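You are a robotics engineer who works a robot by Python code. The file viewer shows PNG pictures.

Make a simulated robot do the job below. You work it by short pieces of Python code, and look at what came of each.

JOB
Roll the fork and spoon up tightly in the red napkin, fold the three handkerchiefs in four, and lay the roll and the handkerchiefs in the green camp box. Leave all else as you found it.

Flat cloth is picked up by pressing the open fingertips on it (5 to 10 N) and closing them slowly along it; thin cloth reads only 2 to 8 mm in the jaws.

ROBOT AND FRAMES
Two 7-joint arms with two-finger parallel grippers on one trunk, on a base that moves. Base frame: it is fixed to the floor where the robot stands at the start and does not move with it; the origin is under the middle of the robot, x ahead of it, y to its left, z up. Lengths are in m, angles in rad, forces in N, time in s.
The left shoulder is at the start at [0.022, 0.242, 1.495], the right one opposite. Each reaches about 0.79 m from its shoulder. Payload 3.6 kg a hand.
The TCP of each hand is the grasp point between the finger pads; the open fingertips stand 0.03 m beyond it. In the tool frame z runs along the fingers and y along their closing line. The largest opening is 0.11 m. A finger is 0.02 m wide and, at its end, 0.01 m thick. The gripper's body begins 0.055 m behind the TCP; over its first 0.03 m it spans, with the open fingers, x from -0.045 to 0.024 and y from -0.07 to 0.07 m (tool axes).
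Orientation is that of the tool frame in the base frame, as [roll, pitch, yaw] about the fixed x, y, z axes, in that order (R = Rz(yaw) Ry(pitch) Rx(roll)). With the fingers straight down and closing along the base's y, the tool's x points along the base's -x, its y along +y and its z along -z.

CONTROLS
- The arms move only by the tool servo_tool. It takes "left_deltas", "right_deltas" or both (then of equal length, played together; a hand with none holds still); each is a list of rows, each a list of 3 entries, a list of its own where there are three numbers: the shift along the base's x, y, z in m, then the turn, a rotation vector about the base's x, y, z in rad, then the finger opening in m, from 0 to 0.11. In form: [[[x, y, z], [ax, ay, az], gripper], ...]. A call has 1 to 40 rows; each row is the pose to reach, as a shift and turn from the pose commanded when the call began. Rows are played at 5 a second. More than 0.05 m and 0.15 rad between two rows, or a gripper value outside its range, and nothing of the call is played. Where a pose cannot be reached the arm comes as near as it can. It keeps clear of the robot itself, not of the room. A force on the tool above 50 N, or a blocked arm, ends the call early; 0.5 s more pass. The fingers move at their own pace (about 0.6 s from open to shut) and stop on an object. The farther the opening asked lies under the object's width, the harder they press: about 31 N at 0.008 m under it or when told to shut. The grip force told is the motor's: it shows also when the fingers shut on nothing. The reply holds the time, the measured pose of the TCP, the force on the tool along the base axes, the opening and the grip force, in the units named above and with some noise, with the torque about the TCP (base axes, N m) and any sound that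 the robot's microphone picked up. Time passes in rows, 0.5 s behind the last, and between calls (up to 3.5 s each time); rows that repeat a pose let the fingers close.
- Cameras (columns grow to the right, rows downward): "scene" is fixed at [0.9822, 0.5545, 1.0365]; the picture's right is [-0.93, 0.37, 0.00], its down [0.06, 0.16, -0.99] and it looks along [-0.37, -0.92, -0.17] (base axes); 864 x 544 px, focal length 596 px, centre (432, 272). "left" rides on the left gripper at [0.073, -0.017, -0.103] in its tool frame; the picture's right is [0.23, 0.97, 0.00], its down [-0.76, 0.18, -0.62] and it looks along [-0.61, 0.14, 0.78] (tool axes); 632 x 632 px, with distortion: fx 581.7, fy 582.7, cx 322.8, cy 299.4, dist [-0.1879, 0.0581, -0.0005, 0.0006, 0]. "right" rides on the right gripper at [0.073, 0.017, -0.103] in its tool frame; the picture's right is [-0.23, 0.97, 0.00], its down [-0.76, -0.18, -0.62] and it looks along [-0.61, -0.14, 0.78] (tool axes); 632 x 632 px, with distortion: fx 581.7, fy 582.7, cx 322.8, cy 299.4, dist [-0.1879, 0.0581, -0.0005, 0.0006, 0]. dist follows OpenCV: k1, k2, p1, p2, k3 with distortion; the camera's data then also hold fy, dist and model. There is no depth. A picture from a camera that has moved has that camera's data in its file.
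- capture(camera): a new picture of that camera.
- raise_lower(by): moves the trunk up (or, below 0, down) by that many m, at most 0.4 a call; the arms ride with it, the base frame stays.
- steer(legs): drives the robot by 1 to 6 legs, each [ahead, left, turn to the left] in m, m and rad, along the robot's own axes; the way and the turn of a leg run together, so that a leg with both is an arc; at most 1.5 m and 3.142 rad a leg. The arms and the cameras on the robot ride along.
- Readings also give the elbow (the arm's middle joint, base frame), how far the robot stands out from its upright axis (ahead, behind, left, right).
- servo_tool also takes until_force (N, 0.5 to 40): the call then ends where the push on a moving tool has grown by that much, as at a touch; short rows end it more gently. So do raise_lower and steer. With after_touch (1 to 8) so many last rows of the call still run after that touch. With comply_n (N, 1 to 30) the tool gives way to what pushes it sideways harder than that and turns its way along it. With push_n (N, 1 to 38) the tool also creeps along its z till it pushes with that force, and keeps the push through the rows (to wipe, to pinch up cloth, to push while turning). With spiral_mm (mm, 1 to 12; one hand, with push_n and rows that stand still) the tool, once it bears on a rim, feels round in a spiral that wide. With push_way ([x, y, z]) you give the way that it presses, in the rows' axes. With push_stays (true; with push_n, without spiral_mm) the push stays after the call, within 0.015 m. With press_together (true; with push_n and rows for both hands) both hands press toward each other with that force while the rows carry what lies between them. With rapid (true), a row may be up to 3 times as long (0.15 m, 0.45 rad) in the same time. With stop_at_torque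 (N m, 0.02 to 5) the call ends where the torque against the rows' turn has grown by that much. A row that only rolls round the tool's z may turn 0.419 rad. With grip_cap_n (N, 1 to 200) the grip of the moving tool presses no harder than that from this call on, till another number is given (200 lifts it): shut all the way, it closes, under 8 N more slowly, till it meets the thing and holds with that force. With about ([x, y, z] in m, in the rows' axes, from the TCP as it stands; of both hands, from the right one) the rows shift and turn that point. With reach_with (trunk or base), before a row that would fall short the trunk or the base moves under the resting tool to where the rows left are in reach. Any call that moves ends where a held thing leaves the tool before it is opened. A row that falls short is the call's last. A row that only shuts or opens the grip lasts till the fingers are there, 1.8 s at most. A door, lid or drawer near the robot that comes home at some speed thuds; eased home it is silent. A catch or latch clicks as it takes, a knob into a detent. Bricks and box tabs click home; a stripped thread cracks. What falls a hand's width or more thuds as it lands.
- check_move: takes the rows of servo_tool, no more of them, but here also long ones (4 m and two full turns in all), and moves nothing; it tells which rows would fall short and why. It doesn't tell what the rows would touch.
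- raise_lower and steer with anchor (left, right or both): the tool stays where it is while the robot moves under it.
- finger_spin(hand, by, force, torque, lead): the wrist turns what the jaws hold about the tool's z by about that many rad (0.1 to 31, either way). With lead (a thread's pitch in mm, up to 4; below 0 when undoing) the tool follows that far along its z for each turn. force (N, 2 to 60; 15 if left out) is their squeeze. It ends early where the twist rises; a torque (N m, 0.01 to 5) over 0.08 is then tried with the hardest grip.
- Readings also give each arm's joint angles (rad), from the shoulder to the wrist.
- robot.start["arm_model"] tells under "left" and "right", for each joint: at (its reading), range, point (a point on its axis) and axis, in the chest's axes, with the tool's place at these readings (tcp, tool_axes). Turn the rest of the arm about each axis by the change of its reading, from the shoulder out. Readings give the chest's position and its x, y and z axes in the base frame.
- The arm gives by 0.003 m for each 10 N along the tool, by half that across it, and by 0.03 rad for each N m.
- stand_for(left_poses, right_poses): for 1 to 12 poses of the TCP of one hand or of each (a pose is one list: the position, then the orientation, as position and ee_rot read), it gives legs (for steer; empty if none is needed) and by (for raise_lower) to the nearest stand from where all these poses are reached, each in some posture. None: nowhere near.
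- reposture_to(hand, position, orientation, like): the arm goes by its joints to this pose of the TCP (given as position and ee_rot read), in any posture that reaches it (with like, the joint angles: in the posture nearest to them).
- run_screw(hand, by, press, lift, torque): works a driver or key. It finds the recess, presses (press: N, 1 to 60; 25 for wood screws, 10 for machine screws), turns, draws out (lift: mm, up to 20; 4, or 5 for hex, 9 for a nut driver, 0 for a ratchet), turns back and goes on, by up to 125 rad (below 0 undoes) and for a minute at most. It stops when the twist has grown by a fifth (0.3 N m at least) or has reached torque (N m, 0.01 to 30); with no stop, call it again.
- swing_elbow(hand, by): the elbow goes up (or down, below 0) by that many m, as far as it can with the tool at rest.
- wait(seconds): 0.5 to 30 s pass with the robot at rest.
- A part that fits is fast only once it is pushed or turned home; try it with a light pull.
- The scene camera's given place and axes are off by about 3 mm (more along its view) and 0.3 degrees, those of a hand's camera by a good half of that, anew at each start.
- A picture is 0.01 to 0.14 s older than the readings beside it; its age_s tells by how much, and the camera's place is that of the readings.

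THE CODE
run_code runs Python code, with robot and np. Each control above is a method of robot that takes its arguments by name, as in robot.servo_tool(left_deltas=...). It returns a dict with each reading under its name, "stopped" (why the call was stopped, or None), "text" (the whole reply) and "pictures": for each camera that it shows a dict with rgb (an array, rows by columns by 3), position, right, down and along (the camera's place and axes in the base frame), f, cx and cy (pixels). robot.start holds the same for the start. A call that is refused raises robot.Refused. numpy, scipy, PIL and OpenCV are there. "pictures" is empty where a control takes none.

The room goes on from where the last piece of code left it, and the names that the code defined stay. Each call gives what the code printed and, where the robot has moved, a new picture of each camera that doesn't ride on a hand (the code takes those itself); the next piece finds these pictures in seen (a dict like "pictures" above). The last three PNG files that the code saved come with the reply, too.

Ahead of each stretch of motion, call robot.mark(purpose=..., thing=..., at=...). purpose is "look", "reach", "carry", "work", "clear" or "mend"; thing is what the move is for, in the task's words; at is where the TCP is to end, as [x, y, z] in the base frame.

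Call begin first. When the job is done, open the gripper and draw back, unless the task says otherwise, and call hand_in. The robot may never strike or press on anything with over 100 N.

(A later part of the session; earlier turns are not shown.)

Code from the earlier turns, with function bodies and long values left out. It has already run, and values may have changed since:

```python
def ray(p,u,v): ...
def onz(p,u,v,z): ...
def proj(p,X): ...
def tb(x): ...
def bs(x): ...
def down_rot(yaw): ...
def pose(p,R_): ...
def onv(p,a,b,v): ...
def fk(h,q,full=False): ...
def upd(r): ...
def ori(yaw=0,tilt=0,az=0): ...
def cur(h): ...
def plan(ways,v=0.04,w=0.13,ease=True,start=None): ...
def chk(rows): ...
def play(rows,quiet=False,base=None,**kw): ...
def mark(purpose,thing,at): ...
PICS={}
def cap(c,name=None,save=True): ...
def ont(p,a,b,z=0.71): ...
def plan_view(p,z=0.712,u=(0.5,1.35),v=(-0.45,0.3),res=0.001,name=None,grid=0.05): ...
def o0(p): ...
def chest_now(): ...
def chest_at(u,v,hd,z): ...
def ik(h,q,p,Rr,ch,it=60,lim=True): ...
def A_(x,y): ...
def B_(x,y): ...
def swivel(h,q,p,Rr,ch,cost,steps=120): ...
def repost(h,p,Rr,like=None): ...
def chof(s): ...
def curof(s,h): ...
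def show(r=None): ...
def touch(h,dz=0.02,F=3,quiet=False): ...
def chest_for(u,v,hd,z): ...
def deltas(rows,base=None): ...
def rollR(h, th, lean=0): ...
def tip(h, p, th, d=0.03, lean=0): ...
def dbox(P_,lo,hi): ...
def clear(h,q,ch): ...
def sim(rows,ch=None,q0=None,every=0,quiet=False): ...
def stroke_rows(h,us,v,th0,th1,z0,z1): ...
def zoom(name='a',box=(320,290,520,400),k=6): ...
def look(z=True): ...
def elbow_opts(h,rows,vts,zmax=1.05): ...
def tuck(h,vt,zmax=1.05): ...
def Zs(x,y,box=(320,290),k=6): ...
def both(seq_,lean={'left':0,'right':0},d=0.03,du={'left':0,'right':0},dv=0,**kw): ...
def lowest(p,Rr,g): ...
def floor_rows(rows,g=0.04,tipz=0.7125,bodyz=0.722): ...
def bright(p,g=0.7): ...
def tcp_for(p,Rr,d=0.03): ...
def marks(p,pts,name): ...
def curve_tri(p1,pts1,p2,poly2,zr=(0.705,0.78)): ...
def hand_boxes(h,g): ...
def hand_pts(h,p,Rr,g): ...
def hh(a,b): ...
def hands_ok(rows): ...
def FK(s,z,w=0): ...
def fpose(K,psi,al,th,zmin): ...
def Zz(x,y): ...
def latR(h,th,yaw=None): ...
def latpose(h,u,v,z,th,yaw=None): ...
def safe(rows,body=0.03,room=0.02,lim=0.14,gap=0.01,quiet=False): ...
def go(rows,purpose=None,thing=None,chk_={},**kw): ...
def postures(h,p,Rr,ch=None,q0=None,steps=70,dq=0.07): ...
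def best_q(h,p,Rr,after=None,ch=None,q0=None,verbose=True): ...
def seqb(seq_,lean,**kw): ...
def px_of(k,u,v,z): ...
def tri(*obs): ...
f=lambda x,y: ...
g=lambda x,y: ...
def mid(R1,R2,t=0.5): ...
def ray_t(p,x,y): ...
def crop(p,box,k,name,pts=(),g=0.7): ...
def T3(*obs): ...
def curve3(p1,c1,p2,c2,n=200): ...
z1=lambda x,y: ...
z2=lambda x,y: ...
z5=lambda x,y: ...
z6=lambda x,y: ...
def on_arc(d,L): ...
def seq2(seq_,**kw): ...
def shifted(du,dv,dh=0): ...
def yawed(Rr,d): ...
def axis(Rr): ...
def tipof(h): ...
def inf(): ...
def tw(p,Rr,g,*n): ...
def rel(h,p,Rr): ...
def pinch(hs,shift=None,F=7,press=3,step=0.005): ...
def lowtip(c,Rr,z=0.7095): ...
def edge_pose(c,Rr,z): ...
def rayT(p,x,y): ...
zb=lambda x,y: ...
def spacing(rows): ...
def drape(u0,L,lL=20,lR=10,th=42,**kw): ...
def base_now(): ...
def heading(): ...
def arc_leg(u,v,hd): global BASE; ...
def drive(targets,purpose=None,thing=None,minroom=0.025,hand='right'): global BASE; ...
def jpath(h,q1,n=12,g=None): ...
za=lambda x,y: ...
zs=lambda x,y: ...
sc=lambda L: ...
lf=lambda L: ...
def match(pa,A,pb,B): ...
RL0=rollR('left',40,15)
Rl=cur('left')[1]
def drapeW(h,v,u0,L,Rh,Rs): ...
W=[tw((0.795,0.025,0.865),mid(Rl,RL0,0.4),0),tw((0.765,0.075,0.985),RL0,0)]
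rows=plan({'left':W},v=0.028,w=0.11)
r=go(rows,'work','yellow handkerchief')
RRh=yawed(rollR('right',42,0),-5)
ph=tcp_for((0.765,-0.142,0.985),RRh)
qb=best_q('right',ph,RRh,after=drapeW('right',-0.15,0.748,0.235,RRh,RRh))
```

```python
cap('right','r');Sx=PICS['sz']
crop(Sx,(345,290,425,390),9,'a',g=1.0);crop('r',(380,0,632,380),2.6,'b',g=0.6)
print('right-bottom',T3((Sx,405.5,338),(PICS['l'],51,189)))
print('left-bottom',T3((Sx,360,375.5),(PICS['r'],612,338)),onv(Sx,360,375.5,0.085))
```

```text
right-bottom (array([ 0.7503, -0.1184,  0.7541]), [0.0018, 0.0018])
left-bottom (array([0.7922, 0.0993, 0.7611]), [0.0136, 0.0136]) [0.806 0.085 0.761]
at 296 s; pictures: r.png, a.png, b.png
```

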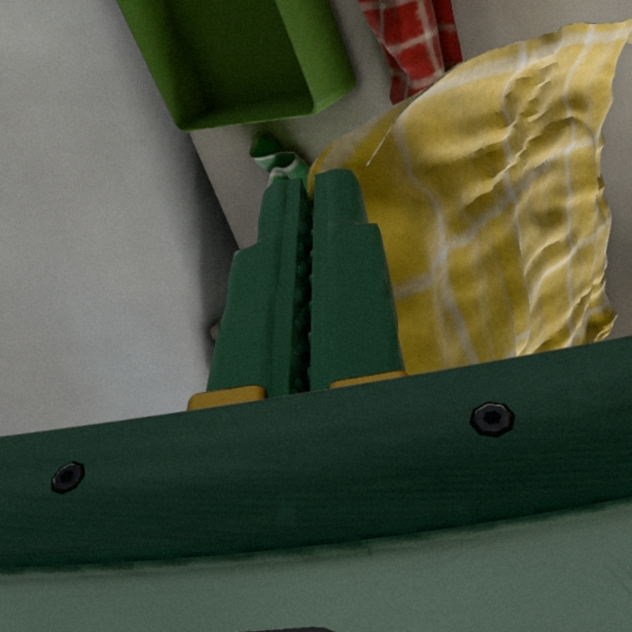

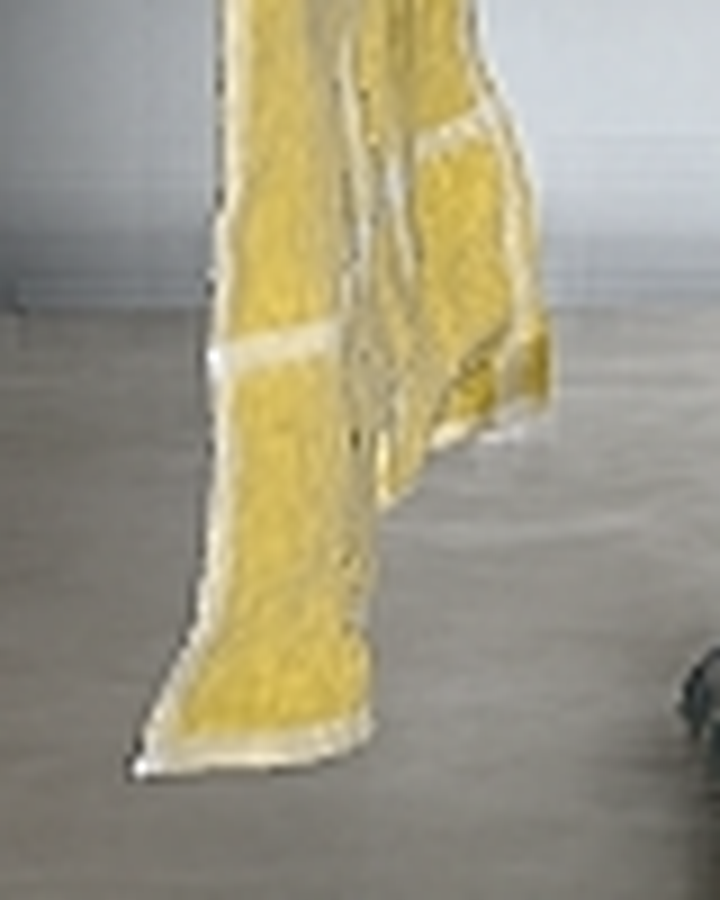

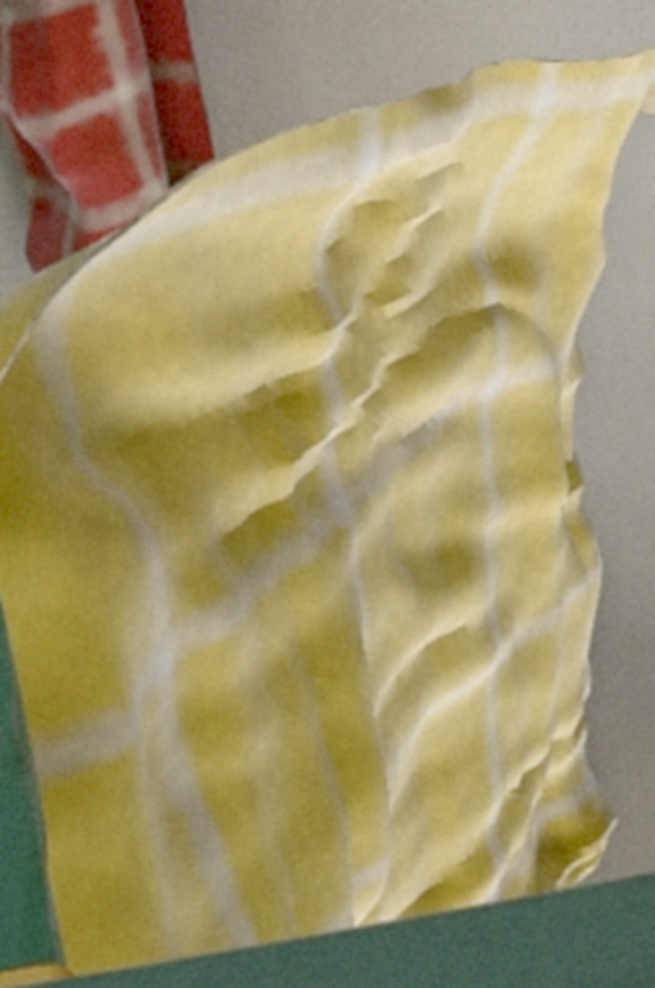

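```python
plan_view(bright(Sx,0.9),z=0.715,u=(0.55,1.05),v=(-0.35,0.15),res=0.0006,name='a')
for nm,(x,y) in {'blue far-left':(421,366),'blue far right':(432,358),'blue near-left bottom':(430,392),'tail right':(329,340),'tail left':(313,380)}.items(): print(nm,ont(Sx,x,y,0.712),ont(Sx,x,y,0.73))
```

```text
blue far-left [ 0.7223 -0.0973  0.712 ] [ 0.7225 -0.044   0.73  ]
blue far right [ 0.7029 -0.1401  0.712 ] [ 0.7041 -0.0845  0.73  ]
blue near-left bottom [0.7095 0.0221 0.712 ] [0.7104 0.0688 0.73  ]
tail right [ 0.8999 -0.2569  0.712 ] [ 0.8902 -0.1948  0.73  ]
tail left [ 0.892  -0.0334  0.712 ] [0.8828 0.0164 0.73  ]
at 296 s; pictures: a.png
```

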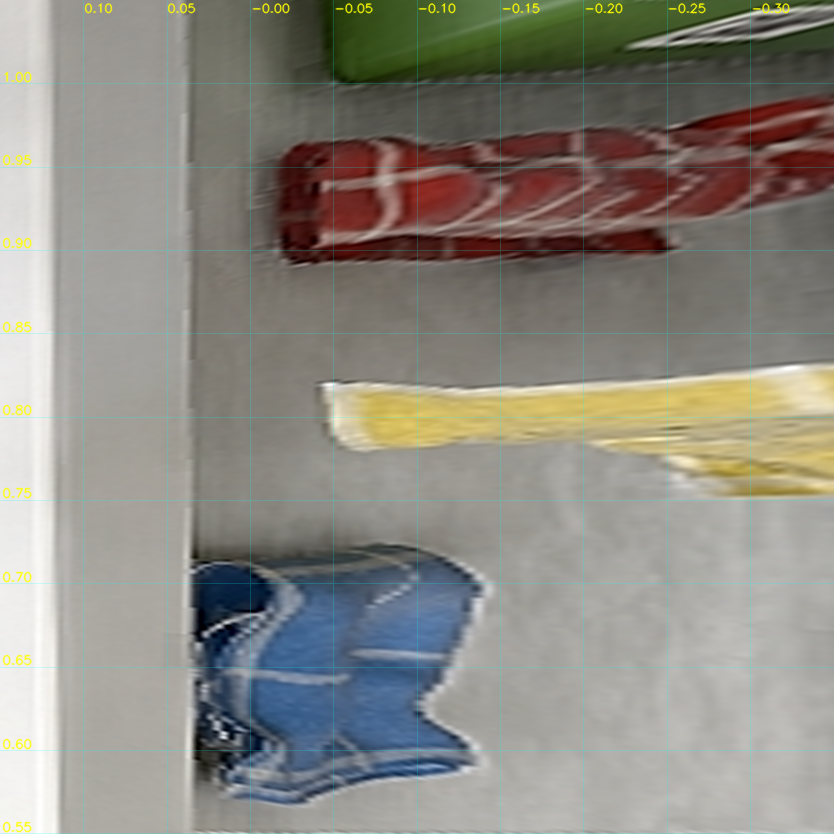

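```python
VV={'left':0.0735,'right':-0.1415}
def dpath(pts,RL,RR,RLe,RRe):
    W={}
    for h,Rh,Re in(('left',RL,RLe),('right',RR,RRe)):
        W[h]=[tw((u,VV[h],z),Re if i==len(pts)-1 else Rh,0,n) for i,(u,z,n) in enumerate(pts)]
    return plan(W)
RLe=rollR('left',44,11);RRe=yawed(rollR('right',44,0),-5)
rows=dpath([(0.736,0.955,4),(0.748,0.931,3),(0.783,0.914,3),(0.852,0.842,6),(0.853,0.815,3),(0.797,0.762,5)],RL0,RRh,RLe,RRe)
r=go(rows,'work','yellow handkerchief')
if r: look(False);zoom('b',(280,260,520,400),4)
```

```text
left q [ 0.73  0.34 -1.11  1.39  0.4  -0.95 -0.31] err 0.0002 elbow [0.443 0.313 0.977] room 0.103 body 0.146 limit 0.46
right q [ 0.41  0.17 -0.6   1.49  0.11 -1.27 -0.38] err 0.0002 elbow [ 0.405 -0.291  0.928] room 0.052 body 0.059 limit 0.30
hands gap 0.131 (row 23), lowest body z 0.768, room 0.034
  >> left joints allow a turn about the tool's z of: [4.014, -2.094]
  >> right joints allow a turn about the tool's z of: [1.047, -4.014]
l [0.7765 0.0798 0.7833] z [ 0.68 -0.19 -0.71] x [ 0.13  0.98 -0.14] w 0.0019 g 31.1 F [ 0.2 -0.3  0.5] elb [0.442 0.314 0.976] q [ 0.72  0.35 -1.1   1.4   0.4  -0.95 -0.32]
r [ 0.7756 -0.1394  0.7842] z [ 0.69 -0.06 -0.72] x [-0.09 -1.    0.  ] w 0.0019 g 24.7 F [0.8 0.9 0.2] elb [ 0.403 -0.289  0.927] q [ 0.41  0.16 -0.59  1.5   0.11 -1.27 -0.4 ]
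t 300.8 base [ 0.214 -0.02 ] 3.0 chest [ 0.258 -0.02   1.22 ] cx [ 0.991  0.052 -0.12 ]
at 301 s; pictures: scene, l.png, r.png, b.png
```

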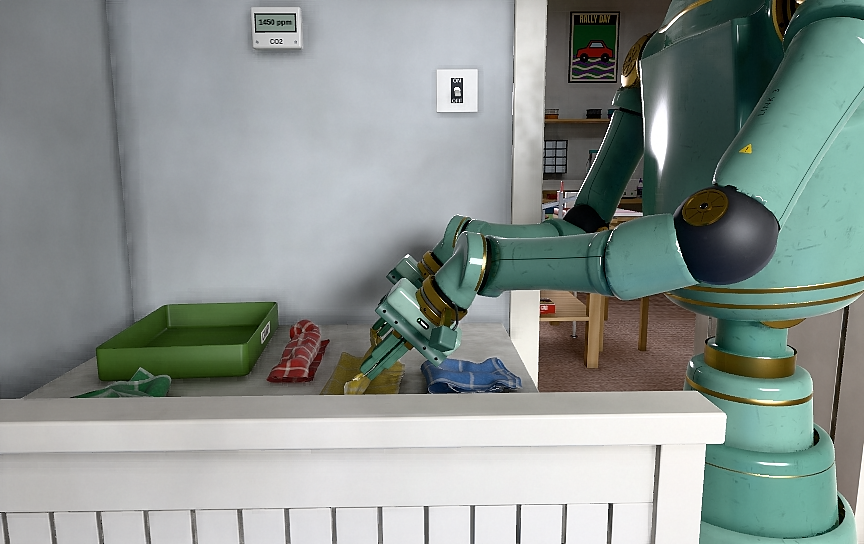

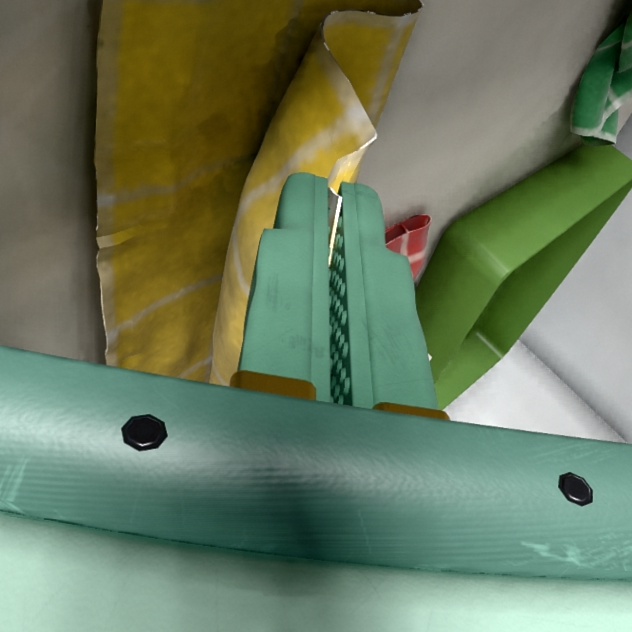

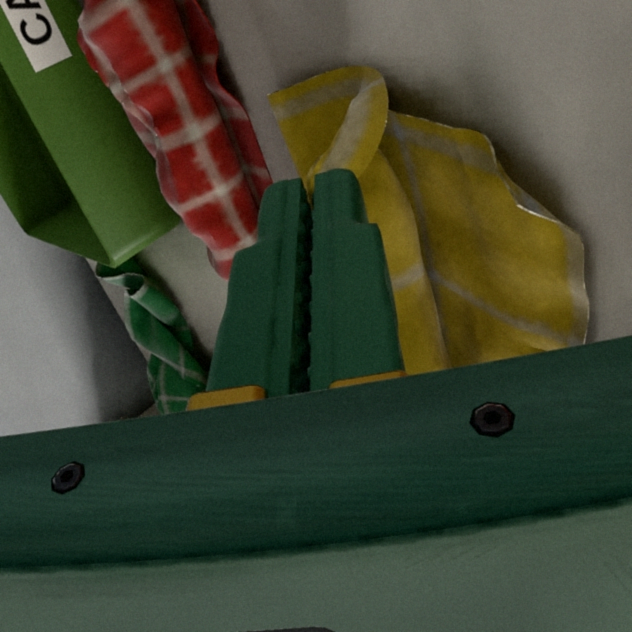

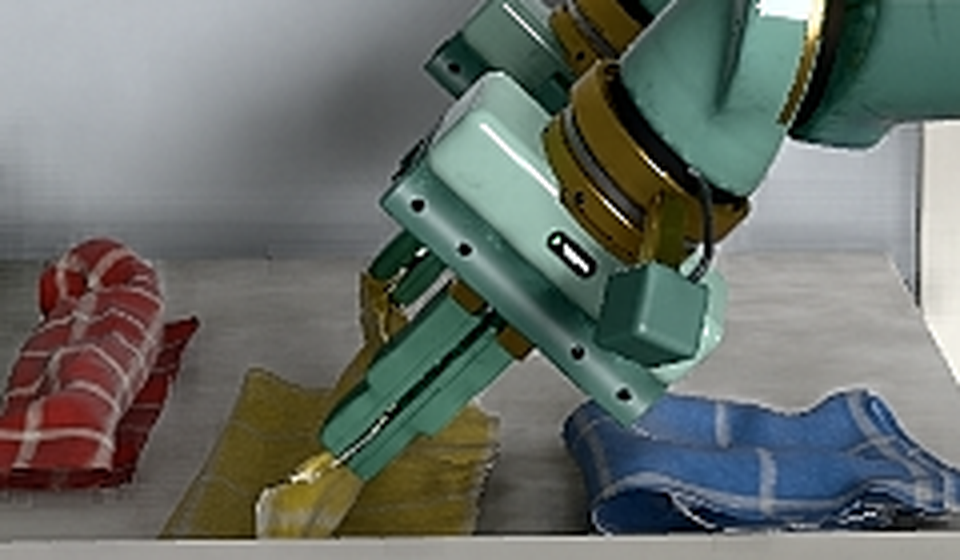

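```python
a=plan_view(bright(PICS['l'],0.7),z=0.712,u=(0.70,0.92),v=(-0.22,0.16),res=0.0004,name='a',grid=0.02)
b=plan_view(bright(PICS['r'],0.6),z=0.712,u=(0.70,0.92),v=(-0.22,0.16),res=0.0004,name='b',grid=0.02)
crop('r',(250,40,620,380),2.6,'c',g=0.6);
```

```text
at 301 s; pictures: a.png, b.png, c.png
```

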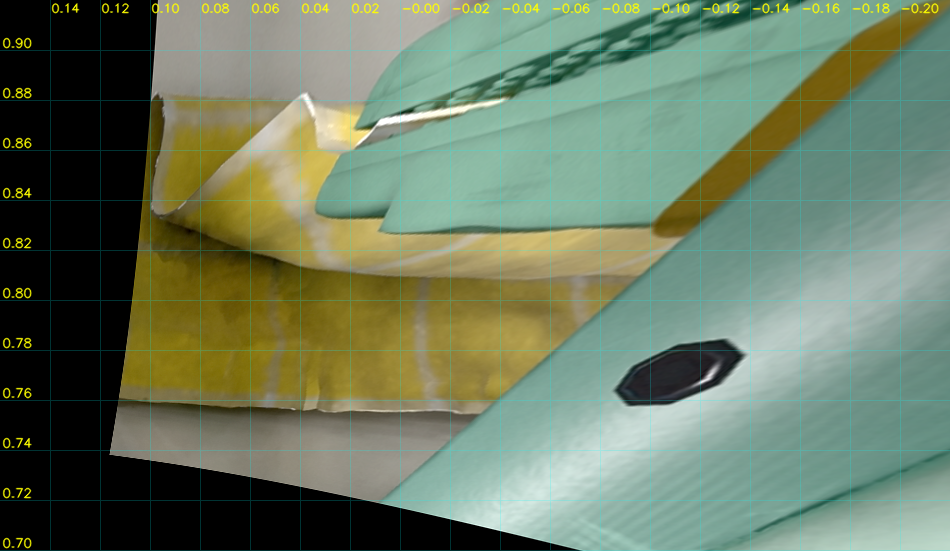

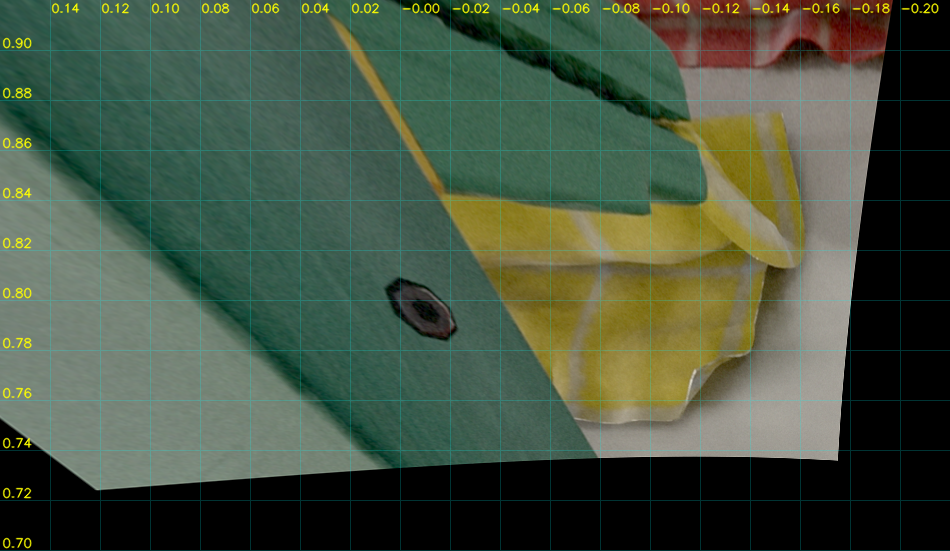

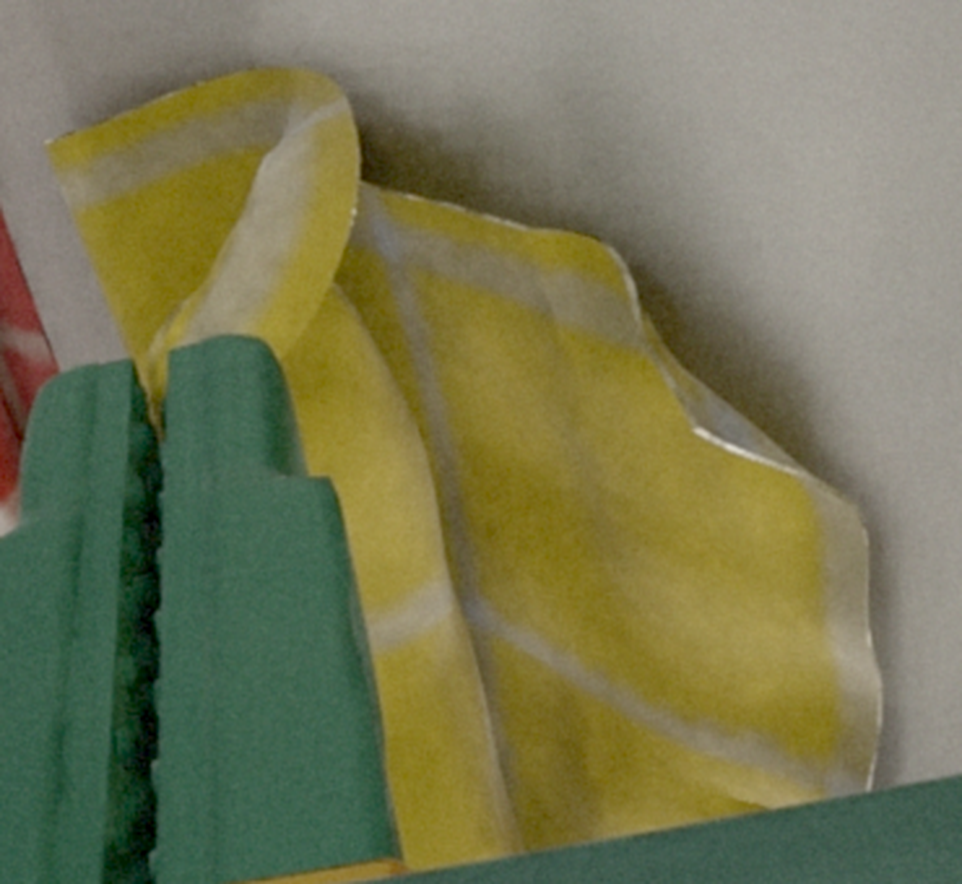

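```python
RLs=rollR('left',44,5);RRs=yawed(rollR('right',44,0),-5)
W={'left':[tw((0.792,0.083,0.738),mid(RLe,RLs,0.7),0,3),tw((0.777,0.087,0.726),RLs,0,3)],
   'right':[tw((0.788,-0.132,0.735),RRs,0,3),tw((0.765,-0.128,0.7245),RRs,0,3)]}
rows=plan(W);print(spacing(rows))
r=go(rows,'work','yellow handkerchief')
if r:
    look(False);zoom('b',(280,260,520,400),4)
```

```text
[0.215, 0.215, 0.215, 0.215, 0.215, 0.215]
left q [ 0.64  0.31 -1.09  1.35  0.24 -1.   -0.21] err 0.0002 elbow [0.425 0.301 0.96 ] room 0.079 body 0.135 limit 0.71
right q [ 0.33  0.15 -0.64  1.46 -0.02 -1.19 -0.32] err 0.0001 elbow [ 0.381 -0.284  0.919] room 0.059 body 0.090 limit 0.55
hands gap 0.122 (row 5), lowest body z 0.735, room 0.027
  >> left joints allow a turn about the tool's z of: [4.014, -1.92]
  >> right joints allow a turn about the tool's z of: [1.047, -4.189]
l [0.756  0.0894 0.7474] z [ 0.69 -0.08 -0.72] x [ 0.06  1.   -0.06] w 0.0019 g 31.1 F [ 0.4 -0.1  0.4] elb [0.424 0.3   0.959] q [ 0.64  0.3  -1.09  1.36  0.24 -1.01 -0.21]
r [ 0.7447 -0.1266  0.7459] z [ 0.69 -0.06 -0.72] x [-0.09 -1.   -0.  ] w 0.0019 g 24.9 F [0.7 0.6 0.4] elb [ 0.381 -0.285  0.919] q [ 0.33  0.15 -0.63  1.46 -0.02 -1.19 -0.32]
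t 302.6 base [ 0.214 -0.02 ] 3.0 chest [ 0.258 -0.02   1.22 ] cx [ 0.991  0.052 -0.12 ]
at 303 s; pictures: scene, l.png, r.png, b.png
```

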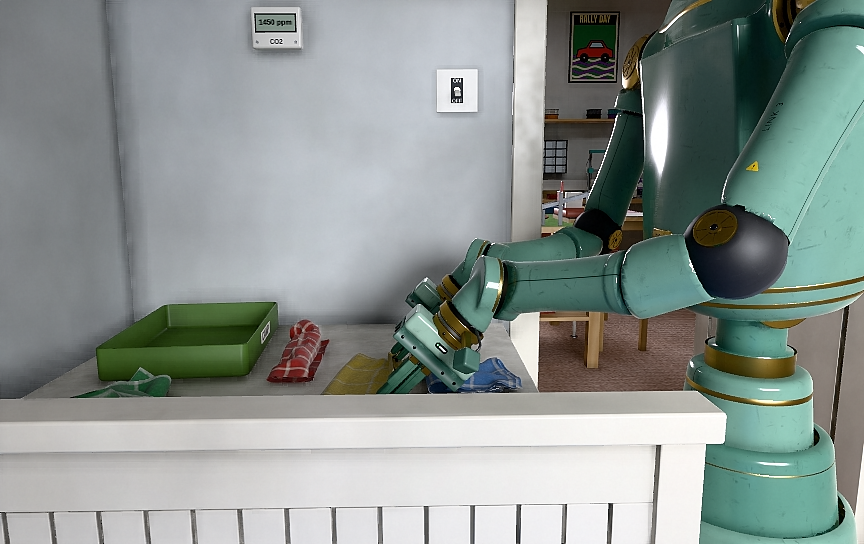

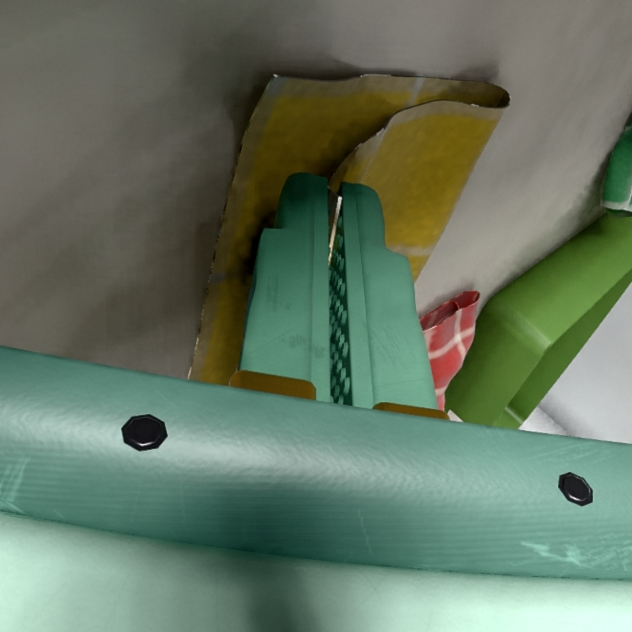

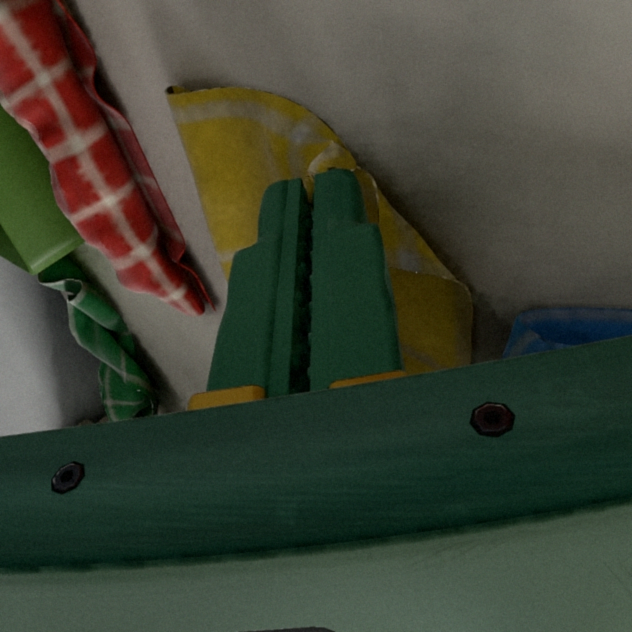

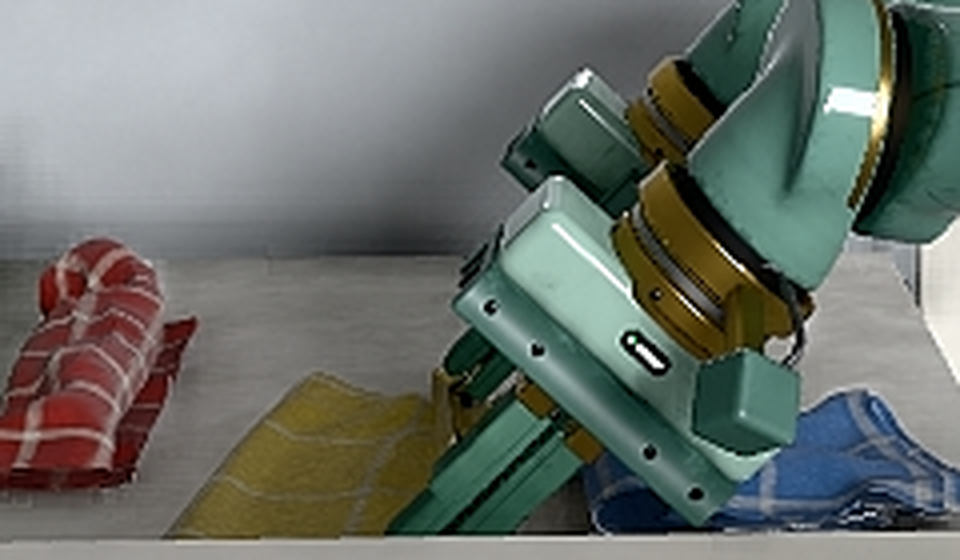

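```python
a=plan_view(bright(PICS['l'],0.7),z=0.712,u=(0.70,0.92),v=(-0.1,0.16),res=0.0003,name='a',grid=0.02)
b=plan_view(bright(PICS['r'],0.6),z=0.712,u=(0.70,0.92),v=(-0.2,0.06),res=0.0003,name='b',grid=0.02)
crop('r',(150,60,520,380),2.6,'c',g=0.55);
```

```text
at 303 s; pictures: a.png, b.png, c.png
```

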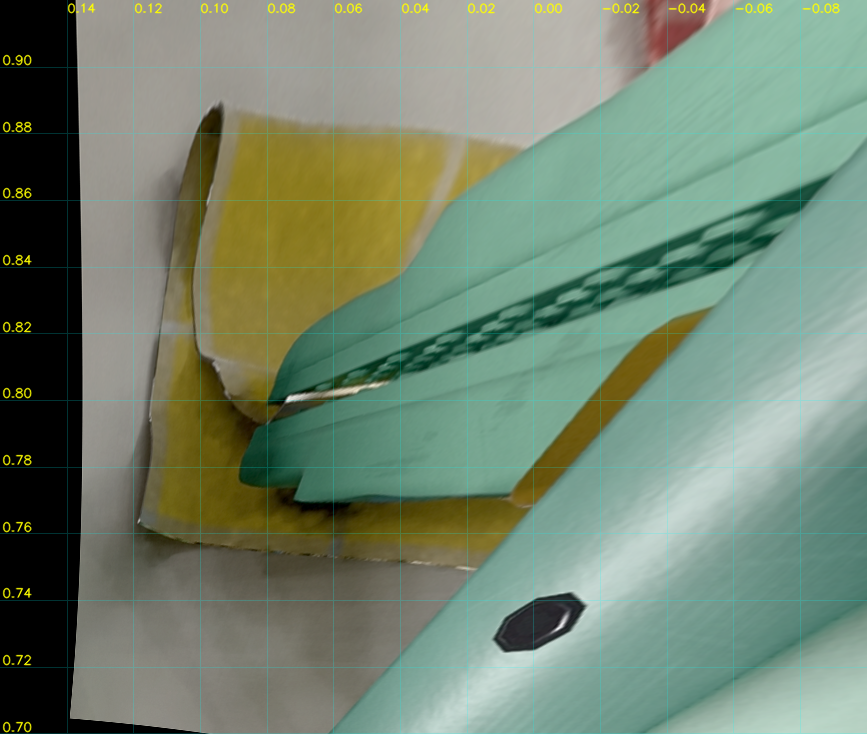

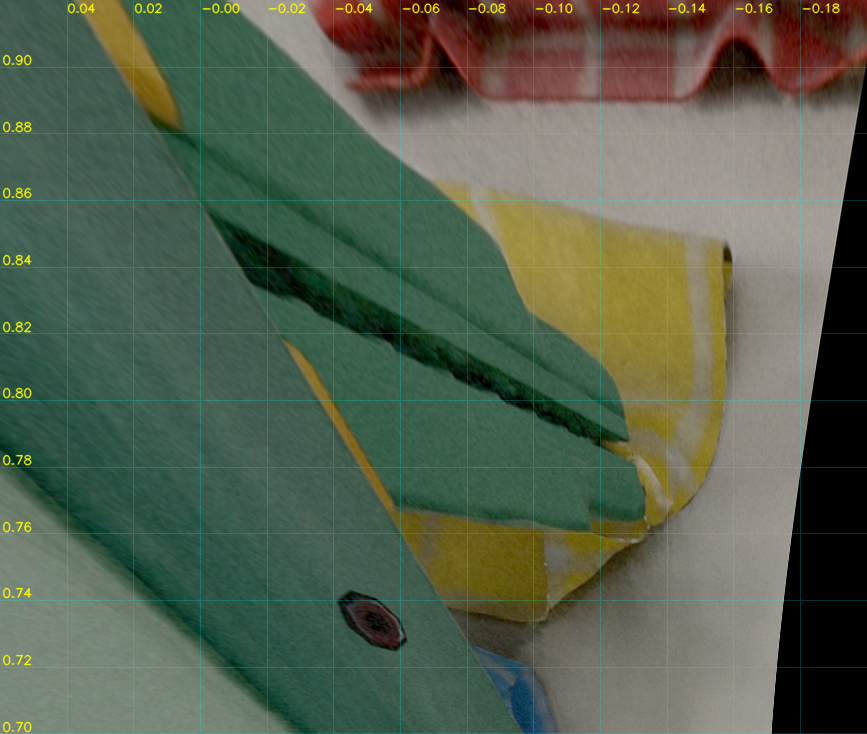

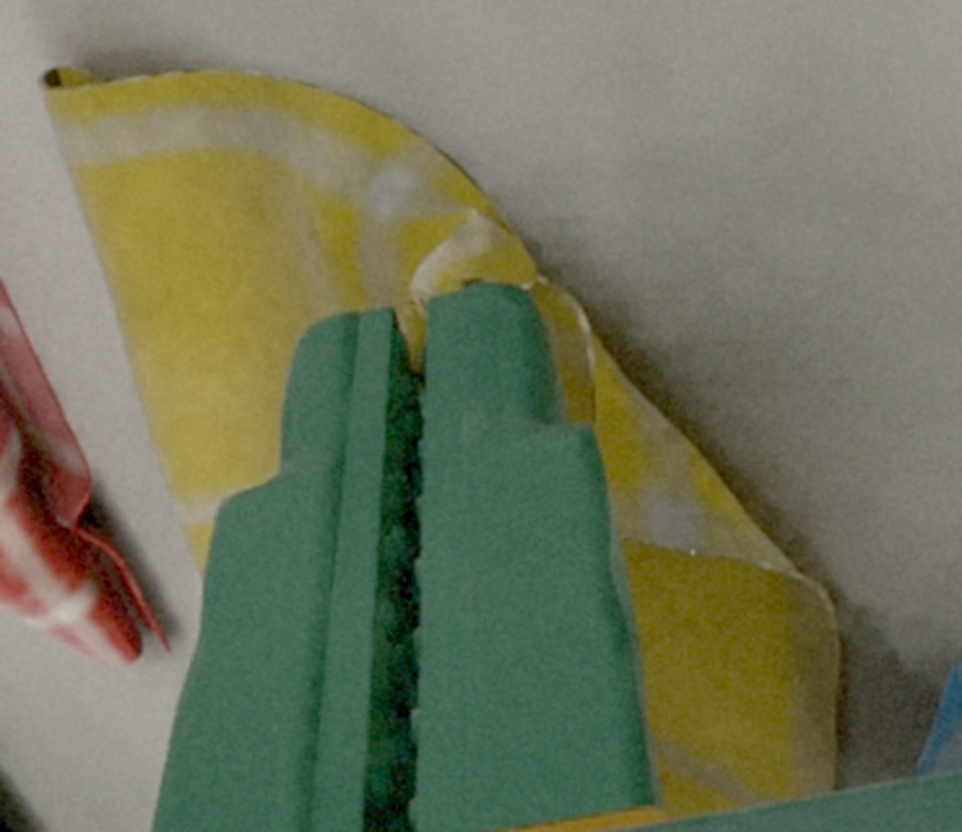

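```python
W={'left':[tw((0.776,0.087,0.730),RLs,0,4)],
   'right':[tw((0.752,-0.126,0.752),RRs,0,4)]}
rows=plan(W);print(spacing(rows))
r=go(rows,'mend','yellow handkerchief')
if r:
    look(False);zoom('b',(280,260,520,400),4)
    crop('r',(150,20,560,380),2.4,'c',g=0.55);plan_view(bright(PICS['r'],0.6),z=0.712,u=(0.70,0.92),v=(-0.2,0.06),res=0.0003,name='a',grid=0.02)
```

```text
[0.215, 0.215, 0.215, 0.215]
left q [ 0.64  0.31 -1.09  1.37  0.25 -1.02 -0.21] err 0.0000 elbow [0.424 0.303 0.96 ] room 0.079 body 0.134 limit 0.71
right q [ 0.29  0.15 -0.61  1.6   0.02 -1.3  -0.34] err 0.0001 elbow [ 0.368 -0.286  0.915] room 0.074 body 0.088 limit 0.55
hands gap 0.122 (row 1), lowest body z 0.736, room 0.028
  >> left joints allow a turn about the tool's z of: [4.014, -1.92]
  >> right joints allow a turn about the tool's z of: [0.873, -4.189]
l [0.7559 0.0893 0.7517] z [ 0.69 -0.08 -0.72] x [ 0.06  1.   -0.06] w 0.0019 g 31.3 F [ 0.1 -0.1  0.4] elb [0.424 0.302 0.96 ] q [ 0.64  0.31 -1.09  1.37  0.25 -1.03 -0.22]
r [ 0.7301 -0.1244  0.7735] z [ 0.69 -0.06 -0.72] x [-0.09 -1.    0.  ] w 0.0019 g 25.0 F [ 0.6  0.7 -0.2] elb [ 0.369 -0.289  0.916] q [ 0.29  0.16 -0.62  1.6   0.04 -1.31 -0.33]
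t 304.0 base [ 0.214 -0.02 ] 3.0 chest [ 0.258 -0.02   1.22 ] cx [ 0.991  0.052 -0.12 ]
at 304 s; pictures: scene, b.png, c.png, a.png
```

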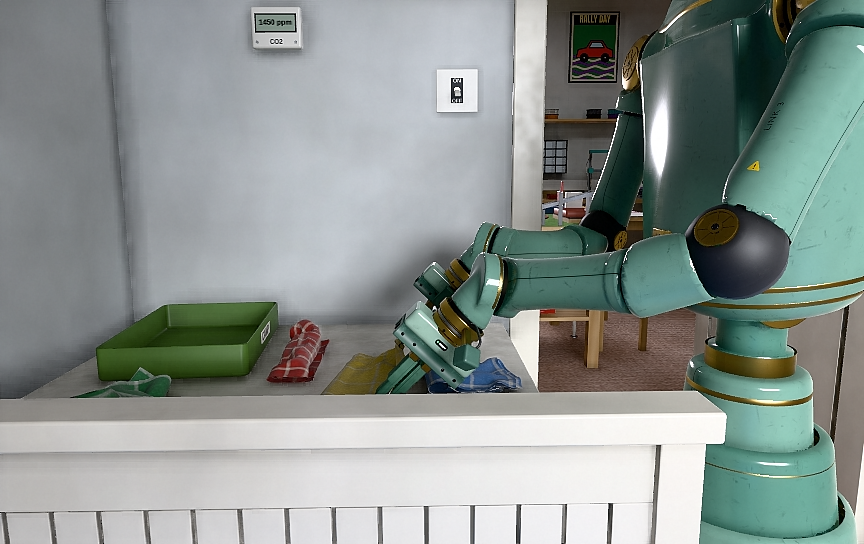

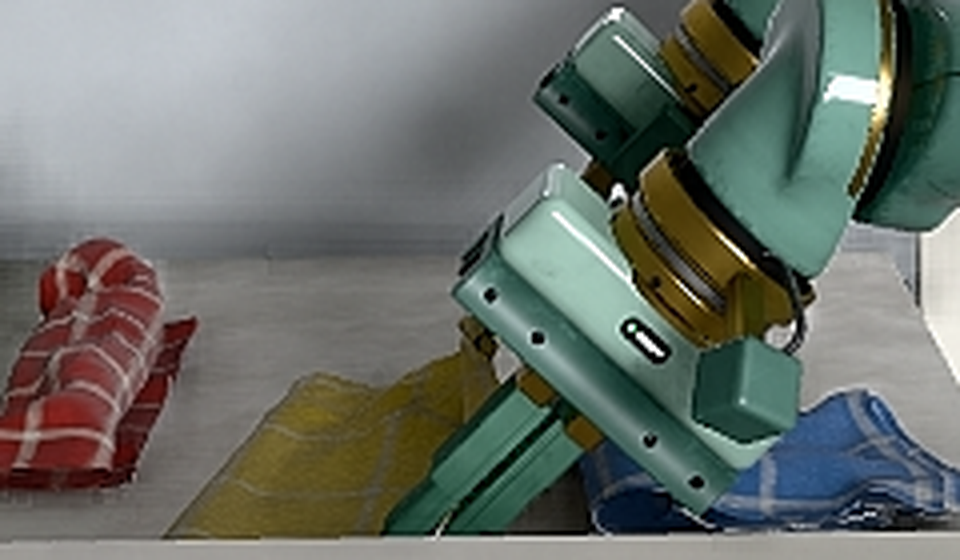

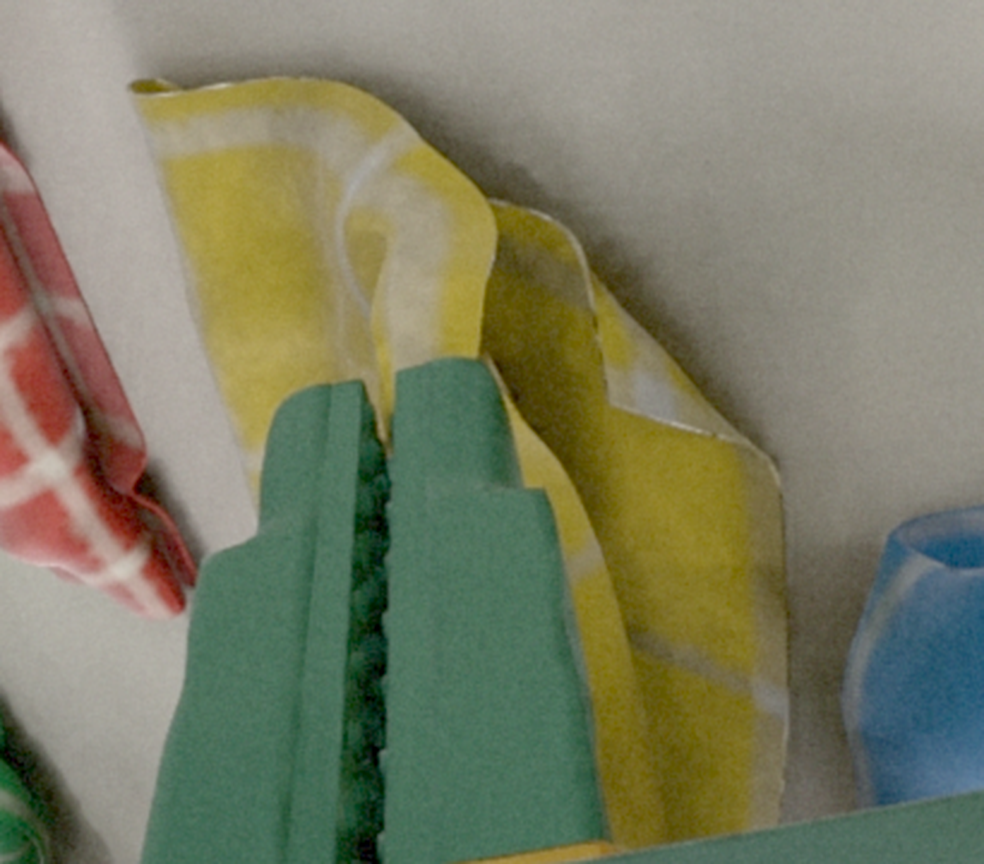

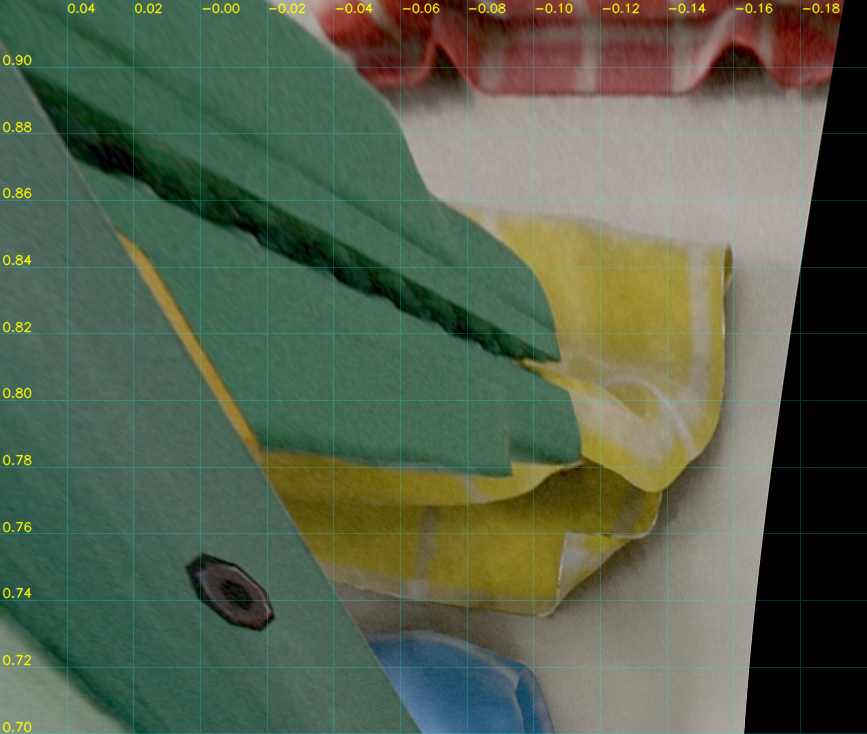

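```python
PICS['yd_r']=PICS['r']
pL,_=cur('left');pR,_=cur('right')
def trial(thR,lnR,tilt,az,PR=(0.80,-0.117,0.775)):
    RRu=yawed(rollR('right',thR,lnR),-5);RLi=ori(az,tilt,az)
    p0=tcp_for((0.777,0.087,0.726),RLs)
    WL=[(p0,RLs,0,1)]+rel('left',p0,RLs)+[tw((0.73,0.02,0.785),mid(RLs,RLi,0.5),0.008),(edge_pose((0.756,-0.113),RLi,0.735),RLi,0.0),(edge_pose((0.756,-0.113),RLi,0.712),RLi,0.0),(edge_pose((0.726,-0.143),RLi,0.712),RLi,0.0)]
    WR=[(pR,RRs,0)]*3+[tw(PR,RRu,0)]*4
    rows=plan({'left':WL,'right':WR});print(thR,lnR,tilt,az);safe(rows);return rows
for a in[(10,0,38,-45),(0,0,40,-50),(15,10,42,-55),(-10,0,38,-45)]: trial(*a)
```

```text
10 0 38 -45
left q [ 0.62 -0.24 -0.86  0.9   0.48 -0.87  0.21] err 0.0001 elbow [0.43  0.137 0.966] room 0.079 body 0.041 limit 0.17
right q [ 0.74 -0.08 -0.31  1.09  0.64 -1.88 -0.52] err 0.0001 elbow [ 0.491 -0.216  0.981] room 0.076 body 0.084 limit 0.32
hands gap 0.000 (row 13), lowest body z 0.735, room 0.027
NOT SAFE hands
0 0 40 -50
left q [ 0.64 -0.2  -0.89  0.9   0.6  -0.82  0.05] err 0.0001 elbow [0.434 0.147 0.965] room 0.079 body 0.048 limit 0.20
right q [ 0.9  -0.12 -0.25  0.81  0.72 -1.94 -0.54] err 0.0002 elbow [ 0.525 -0.204  1.018] room 0.076 body 0.083 limit 0.28
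hands gap 0.000 (row 14), lowest body z 0.735, room 0.027
NOT SAFE hands
15 10 42 -55
left q [ 0.66 -0.17 -0.91  0.89  0.74 -0.77 -0.12] err 0.0001 elbow [0.439 0.156 0.966] room 0.079 body 0.055 limit 0.23
right q [ 0.65  0.04 -0.36  1.26  0.79 -1.72 -0.59] err 0.0000 elbow [ 0.471 -0.254  0.962] room 0.066 body 0.090 limit 0.44
hands gap 0.000 (row 14), lowest body z 0.735, room 0.027
NOT SAFE hands
-10 0 38 -45
left q [ 0.62 -0.24 -0.86  0.9   0.48 -0.87  0.21] err 0.0002 elbow [0.43  0.137 0.966] room 0.079 body 0.041 limit 0.17
right q [ 1.26 -0.17 -0.38  0.09  0.85 -1.66 -0.73] err 0.0068 elbow [ 0.576 -0.183  1.116] room 0.076 body 0.082 limit 0.05
NOT SAFE right (np.float64(0.0068), np.float64(0.076), np.float64(0.082), np.float64(0.05))
hands gap 0.004 (row 17), lowest body z 0.735, room 0.027
NOT SAFE hands
at 304 s; pictures: none, as the robot has not moved
```

```python
res=[]
for thR in(0,10,20):
  for lnR in(10,20,30):
    for ywR in(-30,-5,20):
      RRu=yawed(rollR('right',thR,lnR),ywR);a=(tcp_for((0.805,-0.12,0.772),RRu),RRu,0)
      for tilt in(42,47):
        for az in(-45,-60,-75):
          RLi=ori(az,tilt,az)
          g=min(hh((edge_pose(c,RLi,z),RLi,0),a) for c,z in(((0.756,-0.113),0.73),((0.756,-0.113),0.712),((0.73,-0.143),0.712)))
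          res.append((round(g,3),thR,lnR,ywR,tilt,az))
for x in sorted(res,reverse=True)[:25]: print(x)
```

```text
(np.float64(0.036), 0, 30, 20, 47, -45)
(np.float64(0.035), 0, 20, 20, 47, -45)
(np.float64(0.034), 10, 30, 20, 47, -45)
(np.float64(0.034), 0, 30, 20, 42, -45)
(np.float64(0.033), 20, 30, 20, 47, -45)
(np.float64(0.033), 10, 30, 20, 42, -45)
(np.float64(0.033), 10, 20, 20, 47, -45)
(np.float64(0.033), 0, 30, 20, 47, -60)
(np.float64(0.033), 0, 30, -5, 47, -45)
(np.float64(0.033), 0, 30, -5, 47, -60)
(np.float64(0.033), 0, 20, 20, 42, -45)
(np.float64(0.033), 0, 20, -5, 47, -60)
(np.float64(0.033), 0, 10, 20, 47, -45)
(np.float64(0.032), 20, 30, 20, 42, -45)
(np.float64(0.032), 10, 20, 20, 42, -45)
(np.float64(0.032), 10, 10, 20, 47, -45)
(np.float64(0.032), 0, 30, -5, 42, -60)
(np.float64(0.031), 10, 30, 20, 47, -60)
(np.float64(0.031), 0, 20, 20, 47, -60)
(np.float64(0.031), 0, 10, 20, 42, -45)
(np.float64(0.03), 20, 30, 20, 47, -60)
(np.float64(0.03), 20, 20, 20, 47, -45)
(np.float64(0.03), 20, 20, 20, 47, -60)
(np.float64(0.03), 10, 20, 20, 47, -60)
(np.float64(0.03), 10, 10, 20, 47, -60)
at 304 s; pictures: none, as the robot has not moved
```

```python
def trial(thR,lnR,ywR,tilt,az,PR=(0.803,-0.118,0.772)):
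    RRu=yawed(rollR('right',thR,lnR),ywR);RLi=ori(az,tilt,az)
    p0=tcp_for((0.777,0.087,0.726),RLs)
    WL=[(p0,RLs,0,1)]+rel('left',p0,RLs)+[tw((0.735,0.0,0.775),mid(RLs,RLi,0.6),0.008),(edge_pose((0.756,-0.113),RLi,0.735),RLi,0.0),(edge_pose((0.756,-0.113),RLi,0.712),RLi,0.0),(edge_pose((0.728,-0.143),RLi,0.712),RLi,0.0)]
    WR=[(pR,RRs,0)]*3+[tw(PR,RRu,0)]*4
    rows=plan({'left':WL,'right':WR});print(thR,lnR,ywR,tilt,az);safe(rows);return rows
for a in[(10,20,15,42,-48),(10,25,5,42,-50),(5,20,10,42,-48),(15,25,15,42,-48)]: trial(*a)
```

```text
10 20 15 42 -48
left q [ 0.62 -0.19 -0.88  0.92  0.54 -0.77  0.09] err 0.0002 elbow [0.429 0.149 0.961] room 0.079 body 0.047 limit 0.21
right q [ 0.82  0.16 -0.46  0.98  1.25 -1.68 -1.05] err 0.0001 elbow [ 0.512 -0.285  0.997] room 0.029 body 0.090 limit 0.56
hands gap 0.026 (row 15), lowest body z 0.735, room 0.027
10 25 5 42 -50
left q [ 0.63 -0.19 -0.89  0.91  0.6  -0.77  0.03] err 0.0002 elbow [0.432 0.151 0.963] room 0.079 body 0.050 limit 0.21
right q [ 0.76  0.18 -0.42  1.05  1.26 -1.61 -0.94] err 0.0001 elbow [ 0.499 -0.293  0.986] room 0.029 body 0.090 limit 0.56
hands gap 0.025 (row 19), lowest body z 0.735, room 0.027
5 20 10 42 -48
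left q [ 0.62 -0.19 -0.88  0.92  0.54 -0.77  0.09] err 0.0002 elbow [0.429 0.149 0.961] room 0.079 body 0.047 limit 0.21
right q [ 0.85  0.1  -0.39  0.9   1.21 -1.75 -0.95] err 0.0001 elbow [ 0.519 -0.269  1.004] room 0.041 body 0.090 limit 0.50
hands gap 0.026 (row 15), lowest body z 0.735, room 0.027
15 25 15 42 -48
left q [ 0.62 -0.19 -0.88  0.92  0.54 -0.77  0.09] err 0.0002 elbow [0.429 0.149 0.961] room 0.079 body 0.047 limit 0.21
right q [ 0.78  0.24 -0.51  1.04  1.36 -1.54 -1.15] err 0.0001 elbow [ 0.502 -0.308  0.992] room 0.012 body 0.090 limit 0.56
NOT SAFE right (np.float64(0.0001), np.float64(0.012), np.float64(0.09), np.float64(0.56))
hands gap 0.026 (row 15), lowest body z 0.735, room 0.027
at 304 s; pictures: none, as the robot has not moved
```

```python
RRu=yawed(rollR('right',5,20),10);RLi=ori(-48,42,-48);PR=(0.802,-0.111,0.768)
p0=tcp_for((0.777,0.092,0.726),RLs);pR2=tcp_for((0.756,-0.120,0.752),RRs)
WL=[(p0,RLs,0,2)]+rel('left',p0,RLs)+[tw((0.73,0.0,0.78),mid(RLs,RLi,0.6),0.01),(edge_pose((0.752,-0.108),RLi,0.742),RLi,0.0)]
WR=[(pR2,RRs,0)]*3+[tw((0.79,-0.113,0.766),mid(RRs,RRu,0.7),0),tw(PR,RRu,0)]
rows=plan({'left':WL+[(edge_pose((0.756,-0.113),RLi,0.712),RLi,0.0),(edge_pose((0.728,-0.143),RLi,0.712),RLi,0.0)],'right':WR+WR[-1:]*2});safe(rows)
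rows=plan({'left':WL,'right':WR});print(len(rows['left']))
r=go(rows,'mend','yellow handkerchief')
if r: look(False);zoom('b',(280,260,520,400),4)
```

```text
left q [ 0.62 -0.19 -0.88  0.92  0.54 -0.77  0.09] err 0.0001 elbow [0.429 0.149 0.961] room 0.078 body 0.047 limit 0.21
right q [ 0.85  0.08 -0.38  0.89  1.18 -1.73 -0.96] err 0.0001 elbow [ 0.519 -0.263  1.004] room 0.047 body 0.088 limit 0.48
hands gap 0.020 (row 15), lowest body z 0.735, room 0.022
16
left q [ 0.65 -0.1  -0.85  1.06  0.67 -0.9   0.07] err 0.0001 elbow [0.439 0.178 0.961] room 0.078 body 0.067 limit 0.30
right q [ 0.85  0.08 -0.38  0.89  1.18 -1.73 -0.96] err 0.0001 elbow [ 0.519 -0.263  1.004] room 0.047 body 0.088 limit 0.48
hands gap 0.020 (row 15), lowest body z 0.735, room 0.022
  >> left joints allow a turn about the tool's z of: [5.061, -0.698]
  >> right joints allow a turn about the tool's z of: [4.363, -2.094]
l [ 0.7427 -0.0989  0.7712] z [ 0.45 -0.49 -0.74] x [-0.5   0.55 -0.67] w 0.0 g 23.9 F [0.2 0.1 0.2] elb [0.438 0.18  0.959] q [ 0.64 -0.1  -0.85  1.08  0.66 -0.9   0.09]
r [ 0.8025 -0.1213  0.7959] z [ 0.03  0.35 -0.94] x [ 0.19 -0.92 -0.34] w 0.0019 g 25.0 F [-0.7  0.1  0. ] elb [ 0.519 -0.262  1.002] q [ 0.85  0.08 -0.38  0.9   1.17 -1.74 -0.95]
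t 307.8 base [ 0.214 -0.02 ] 3.0 chest [ 0.258 -0.02   1.219] cx [ 0.991  0.052 -0.12 ]
at 308 s; pictures: scene, l.png, r.png, b.png
```

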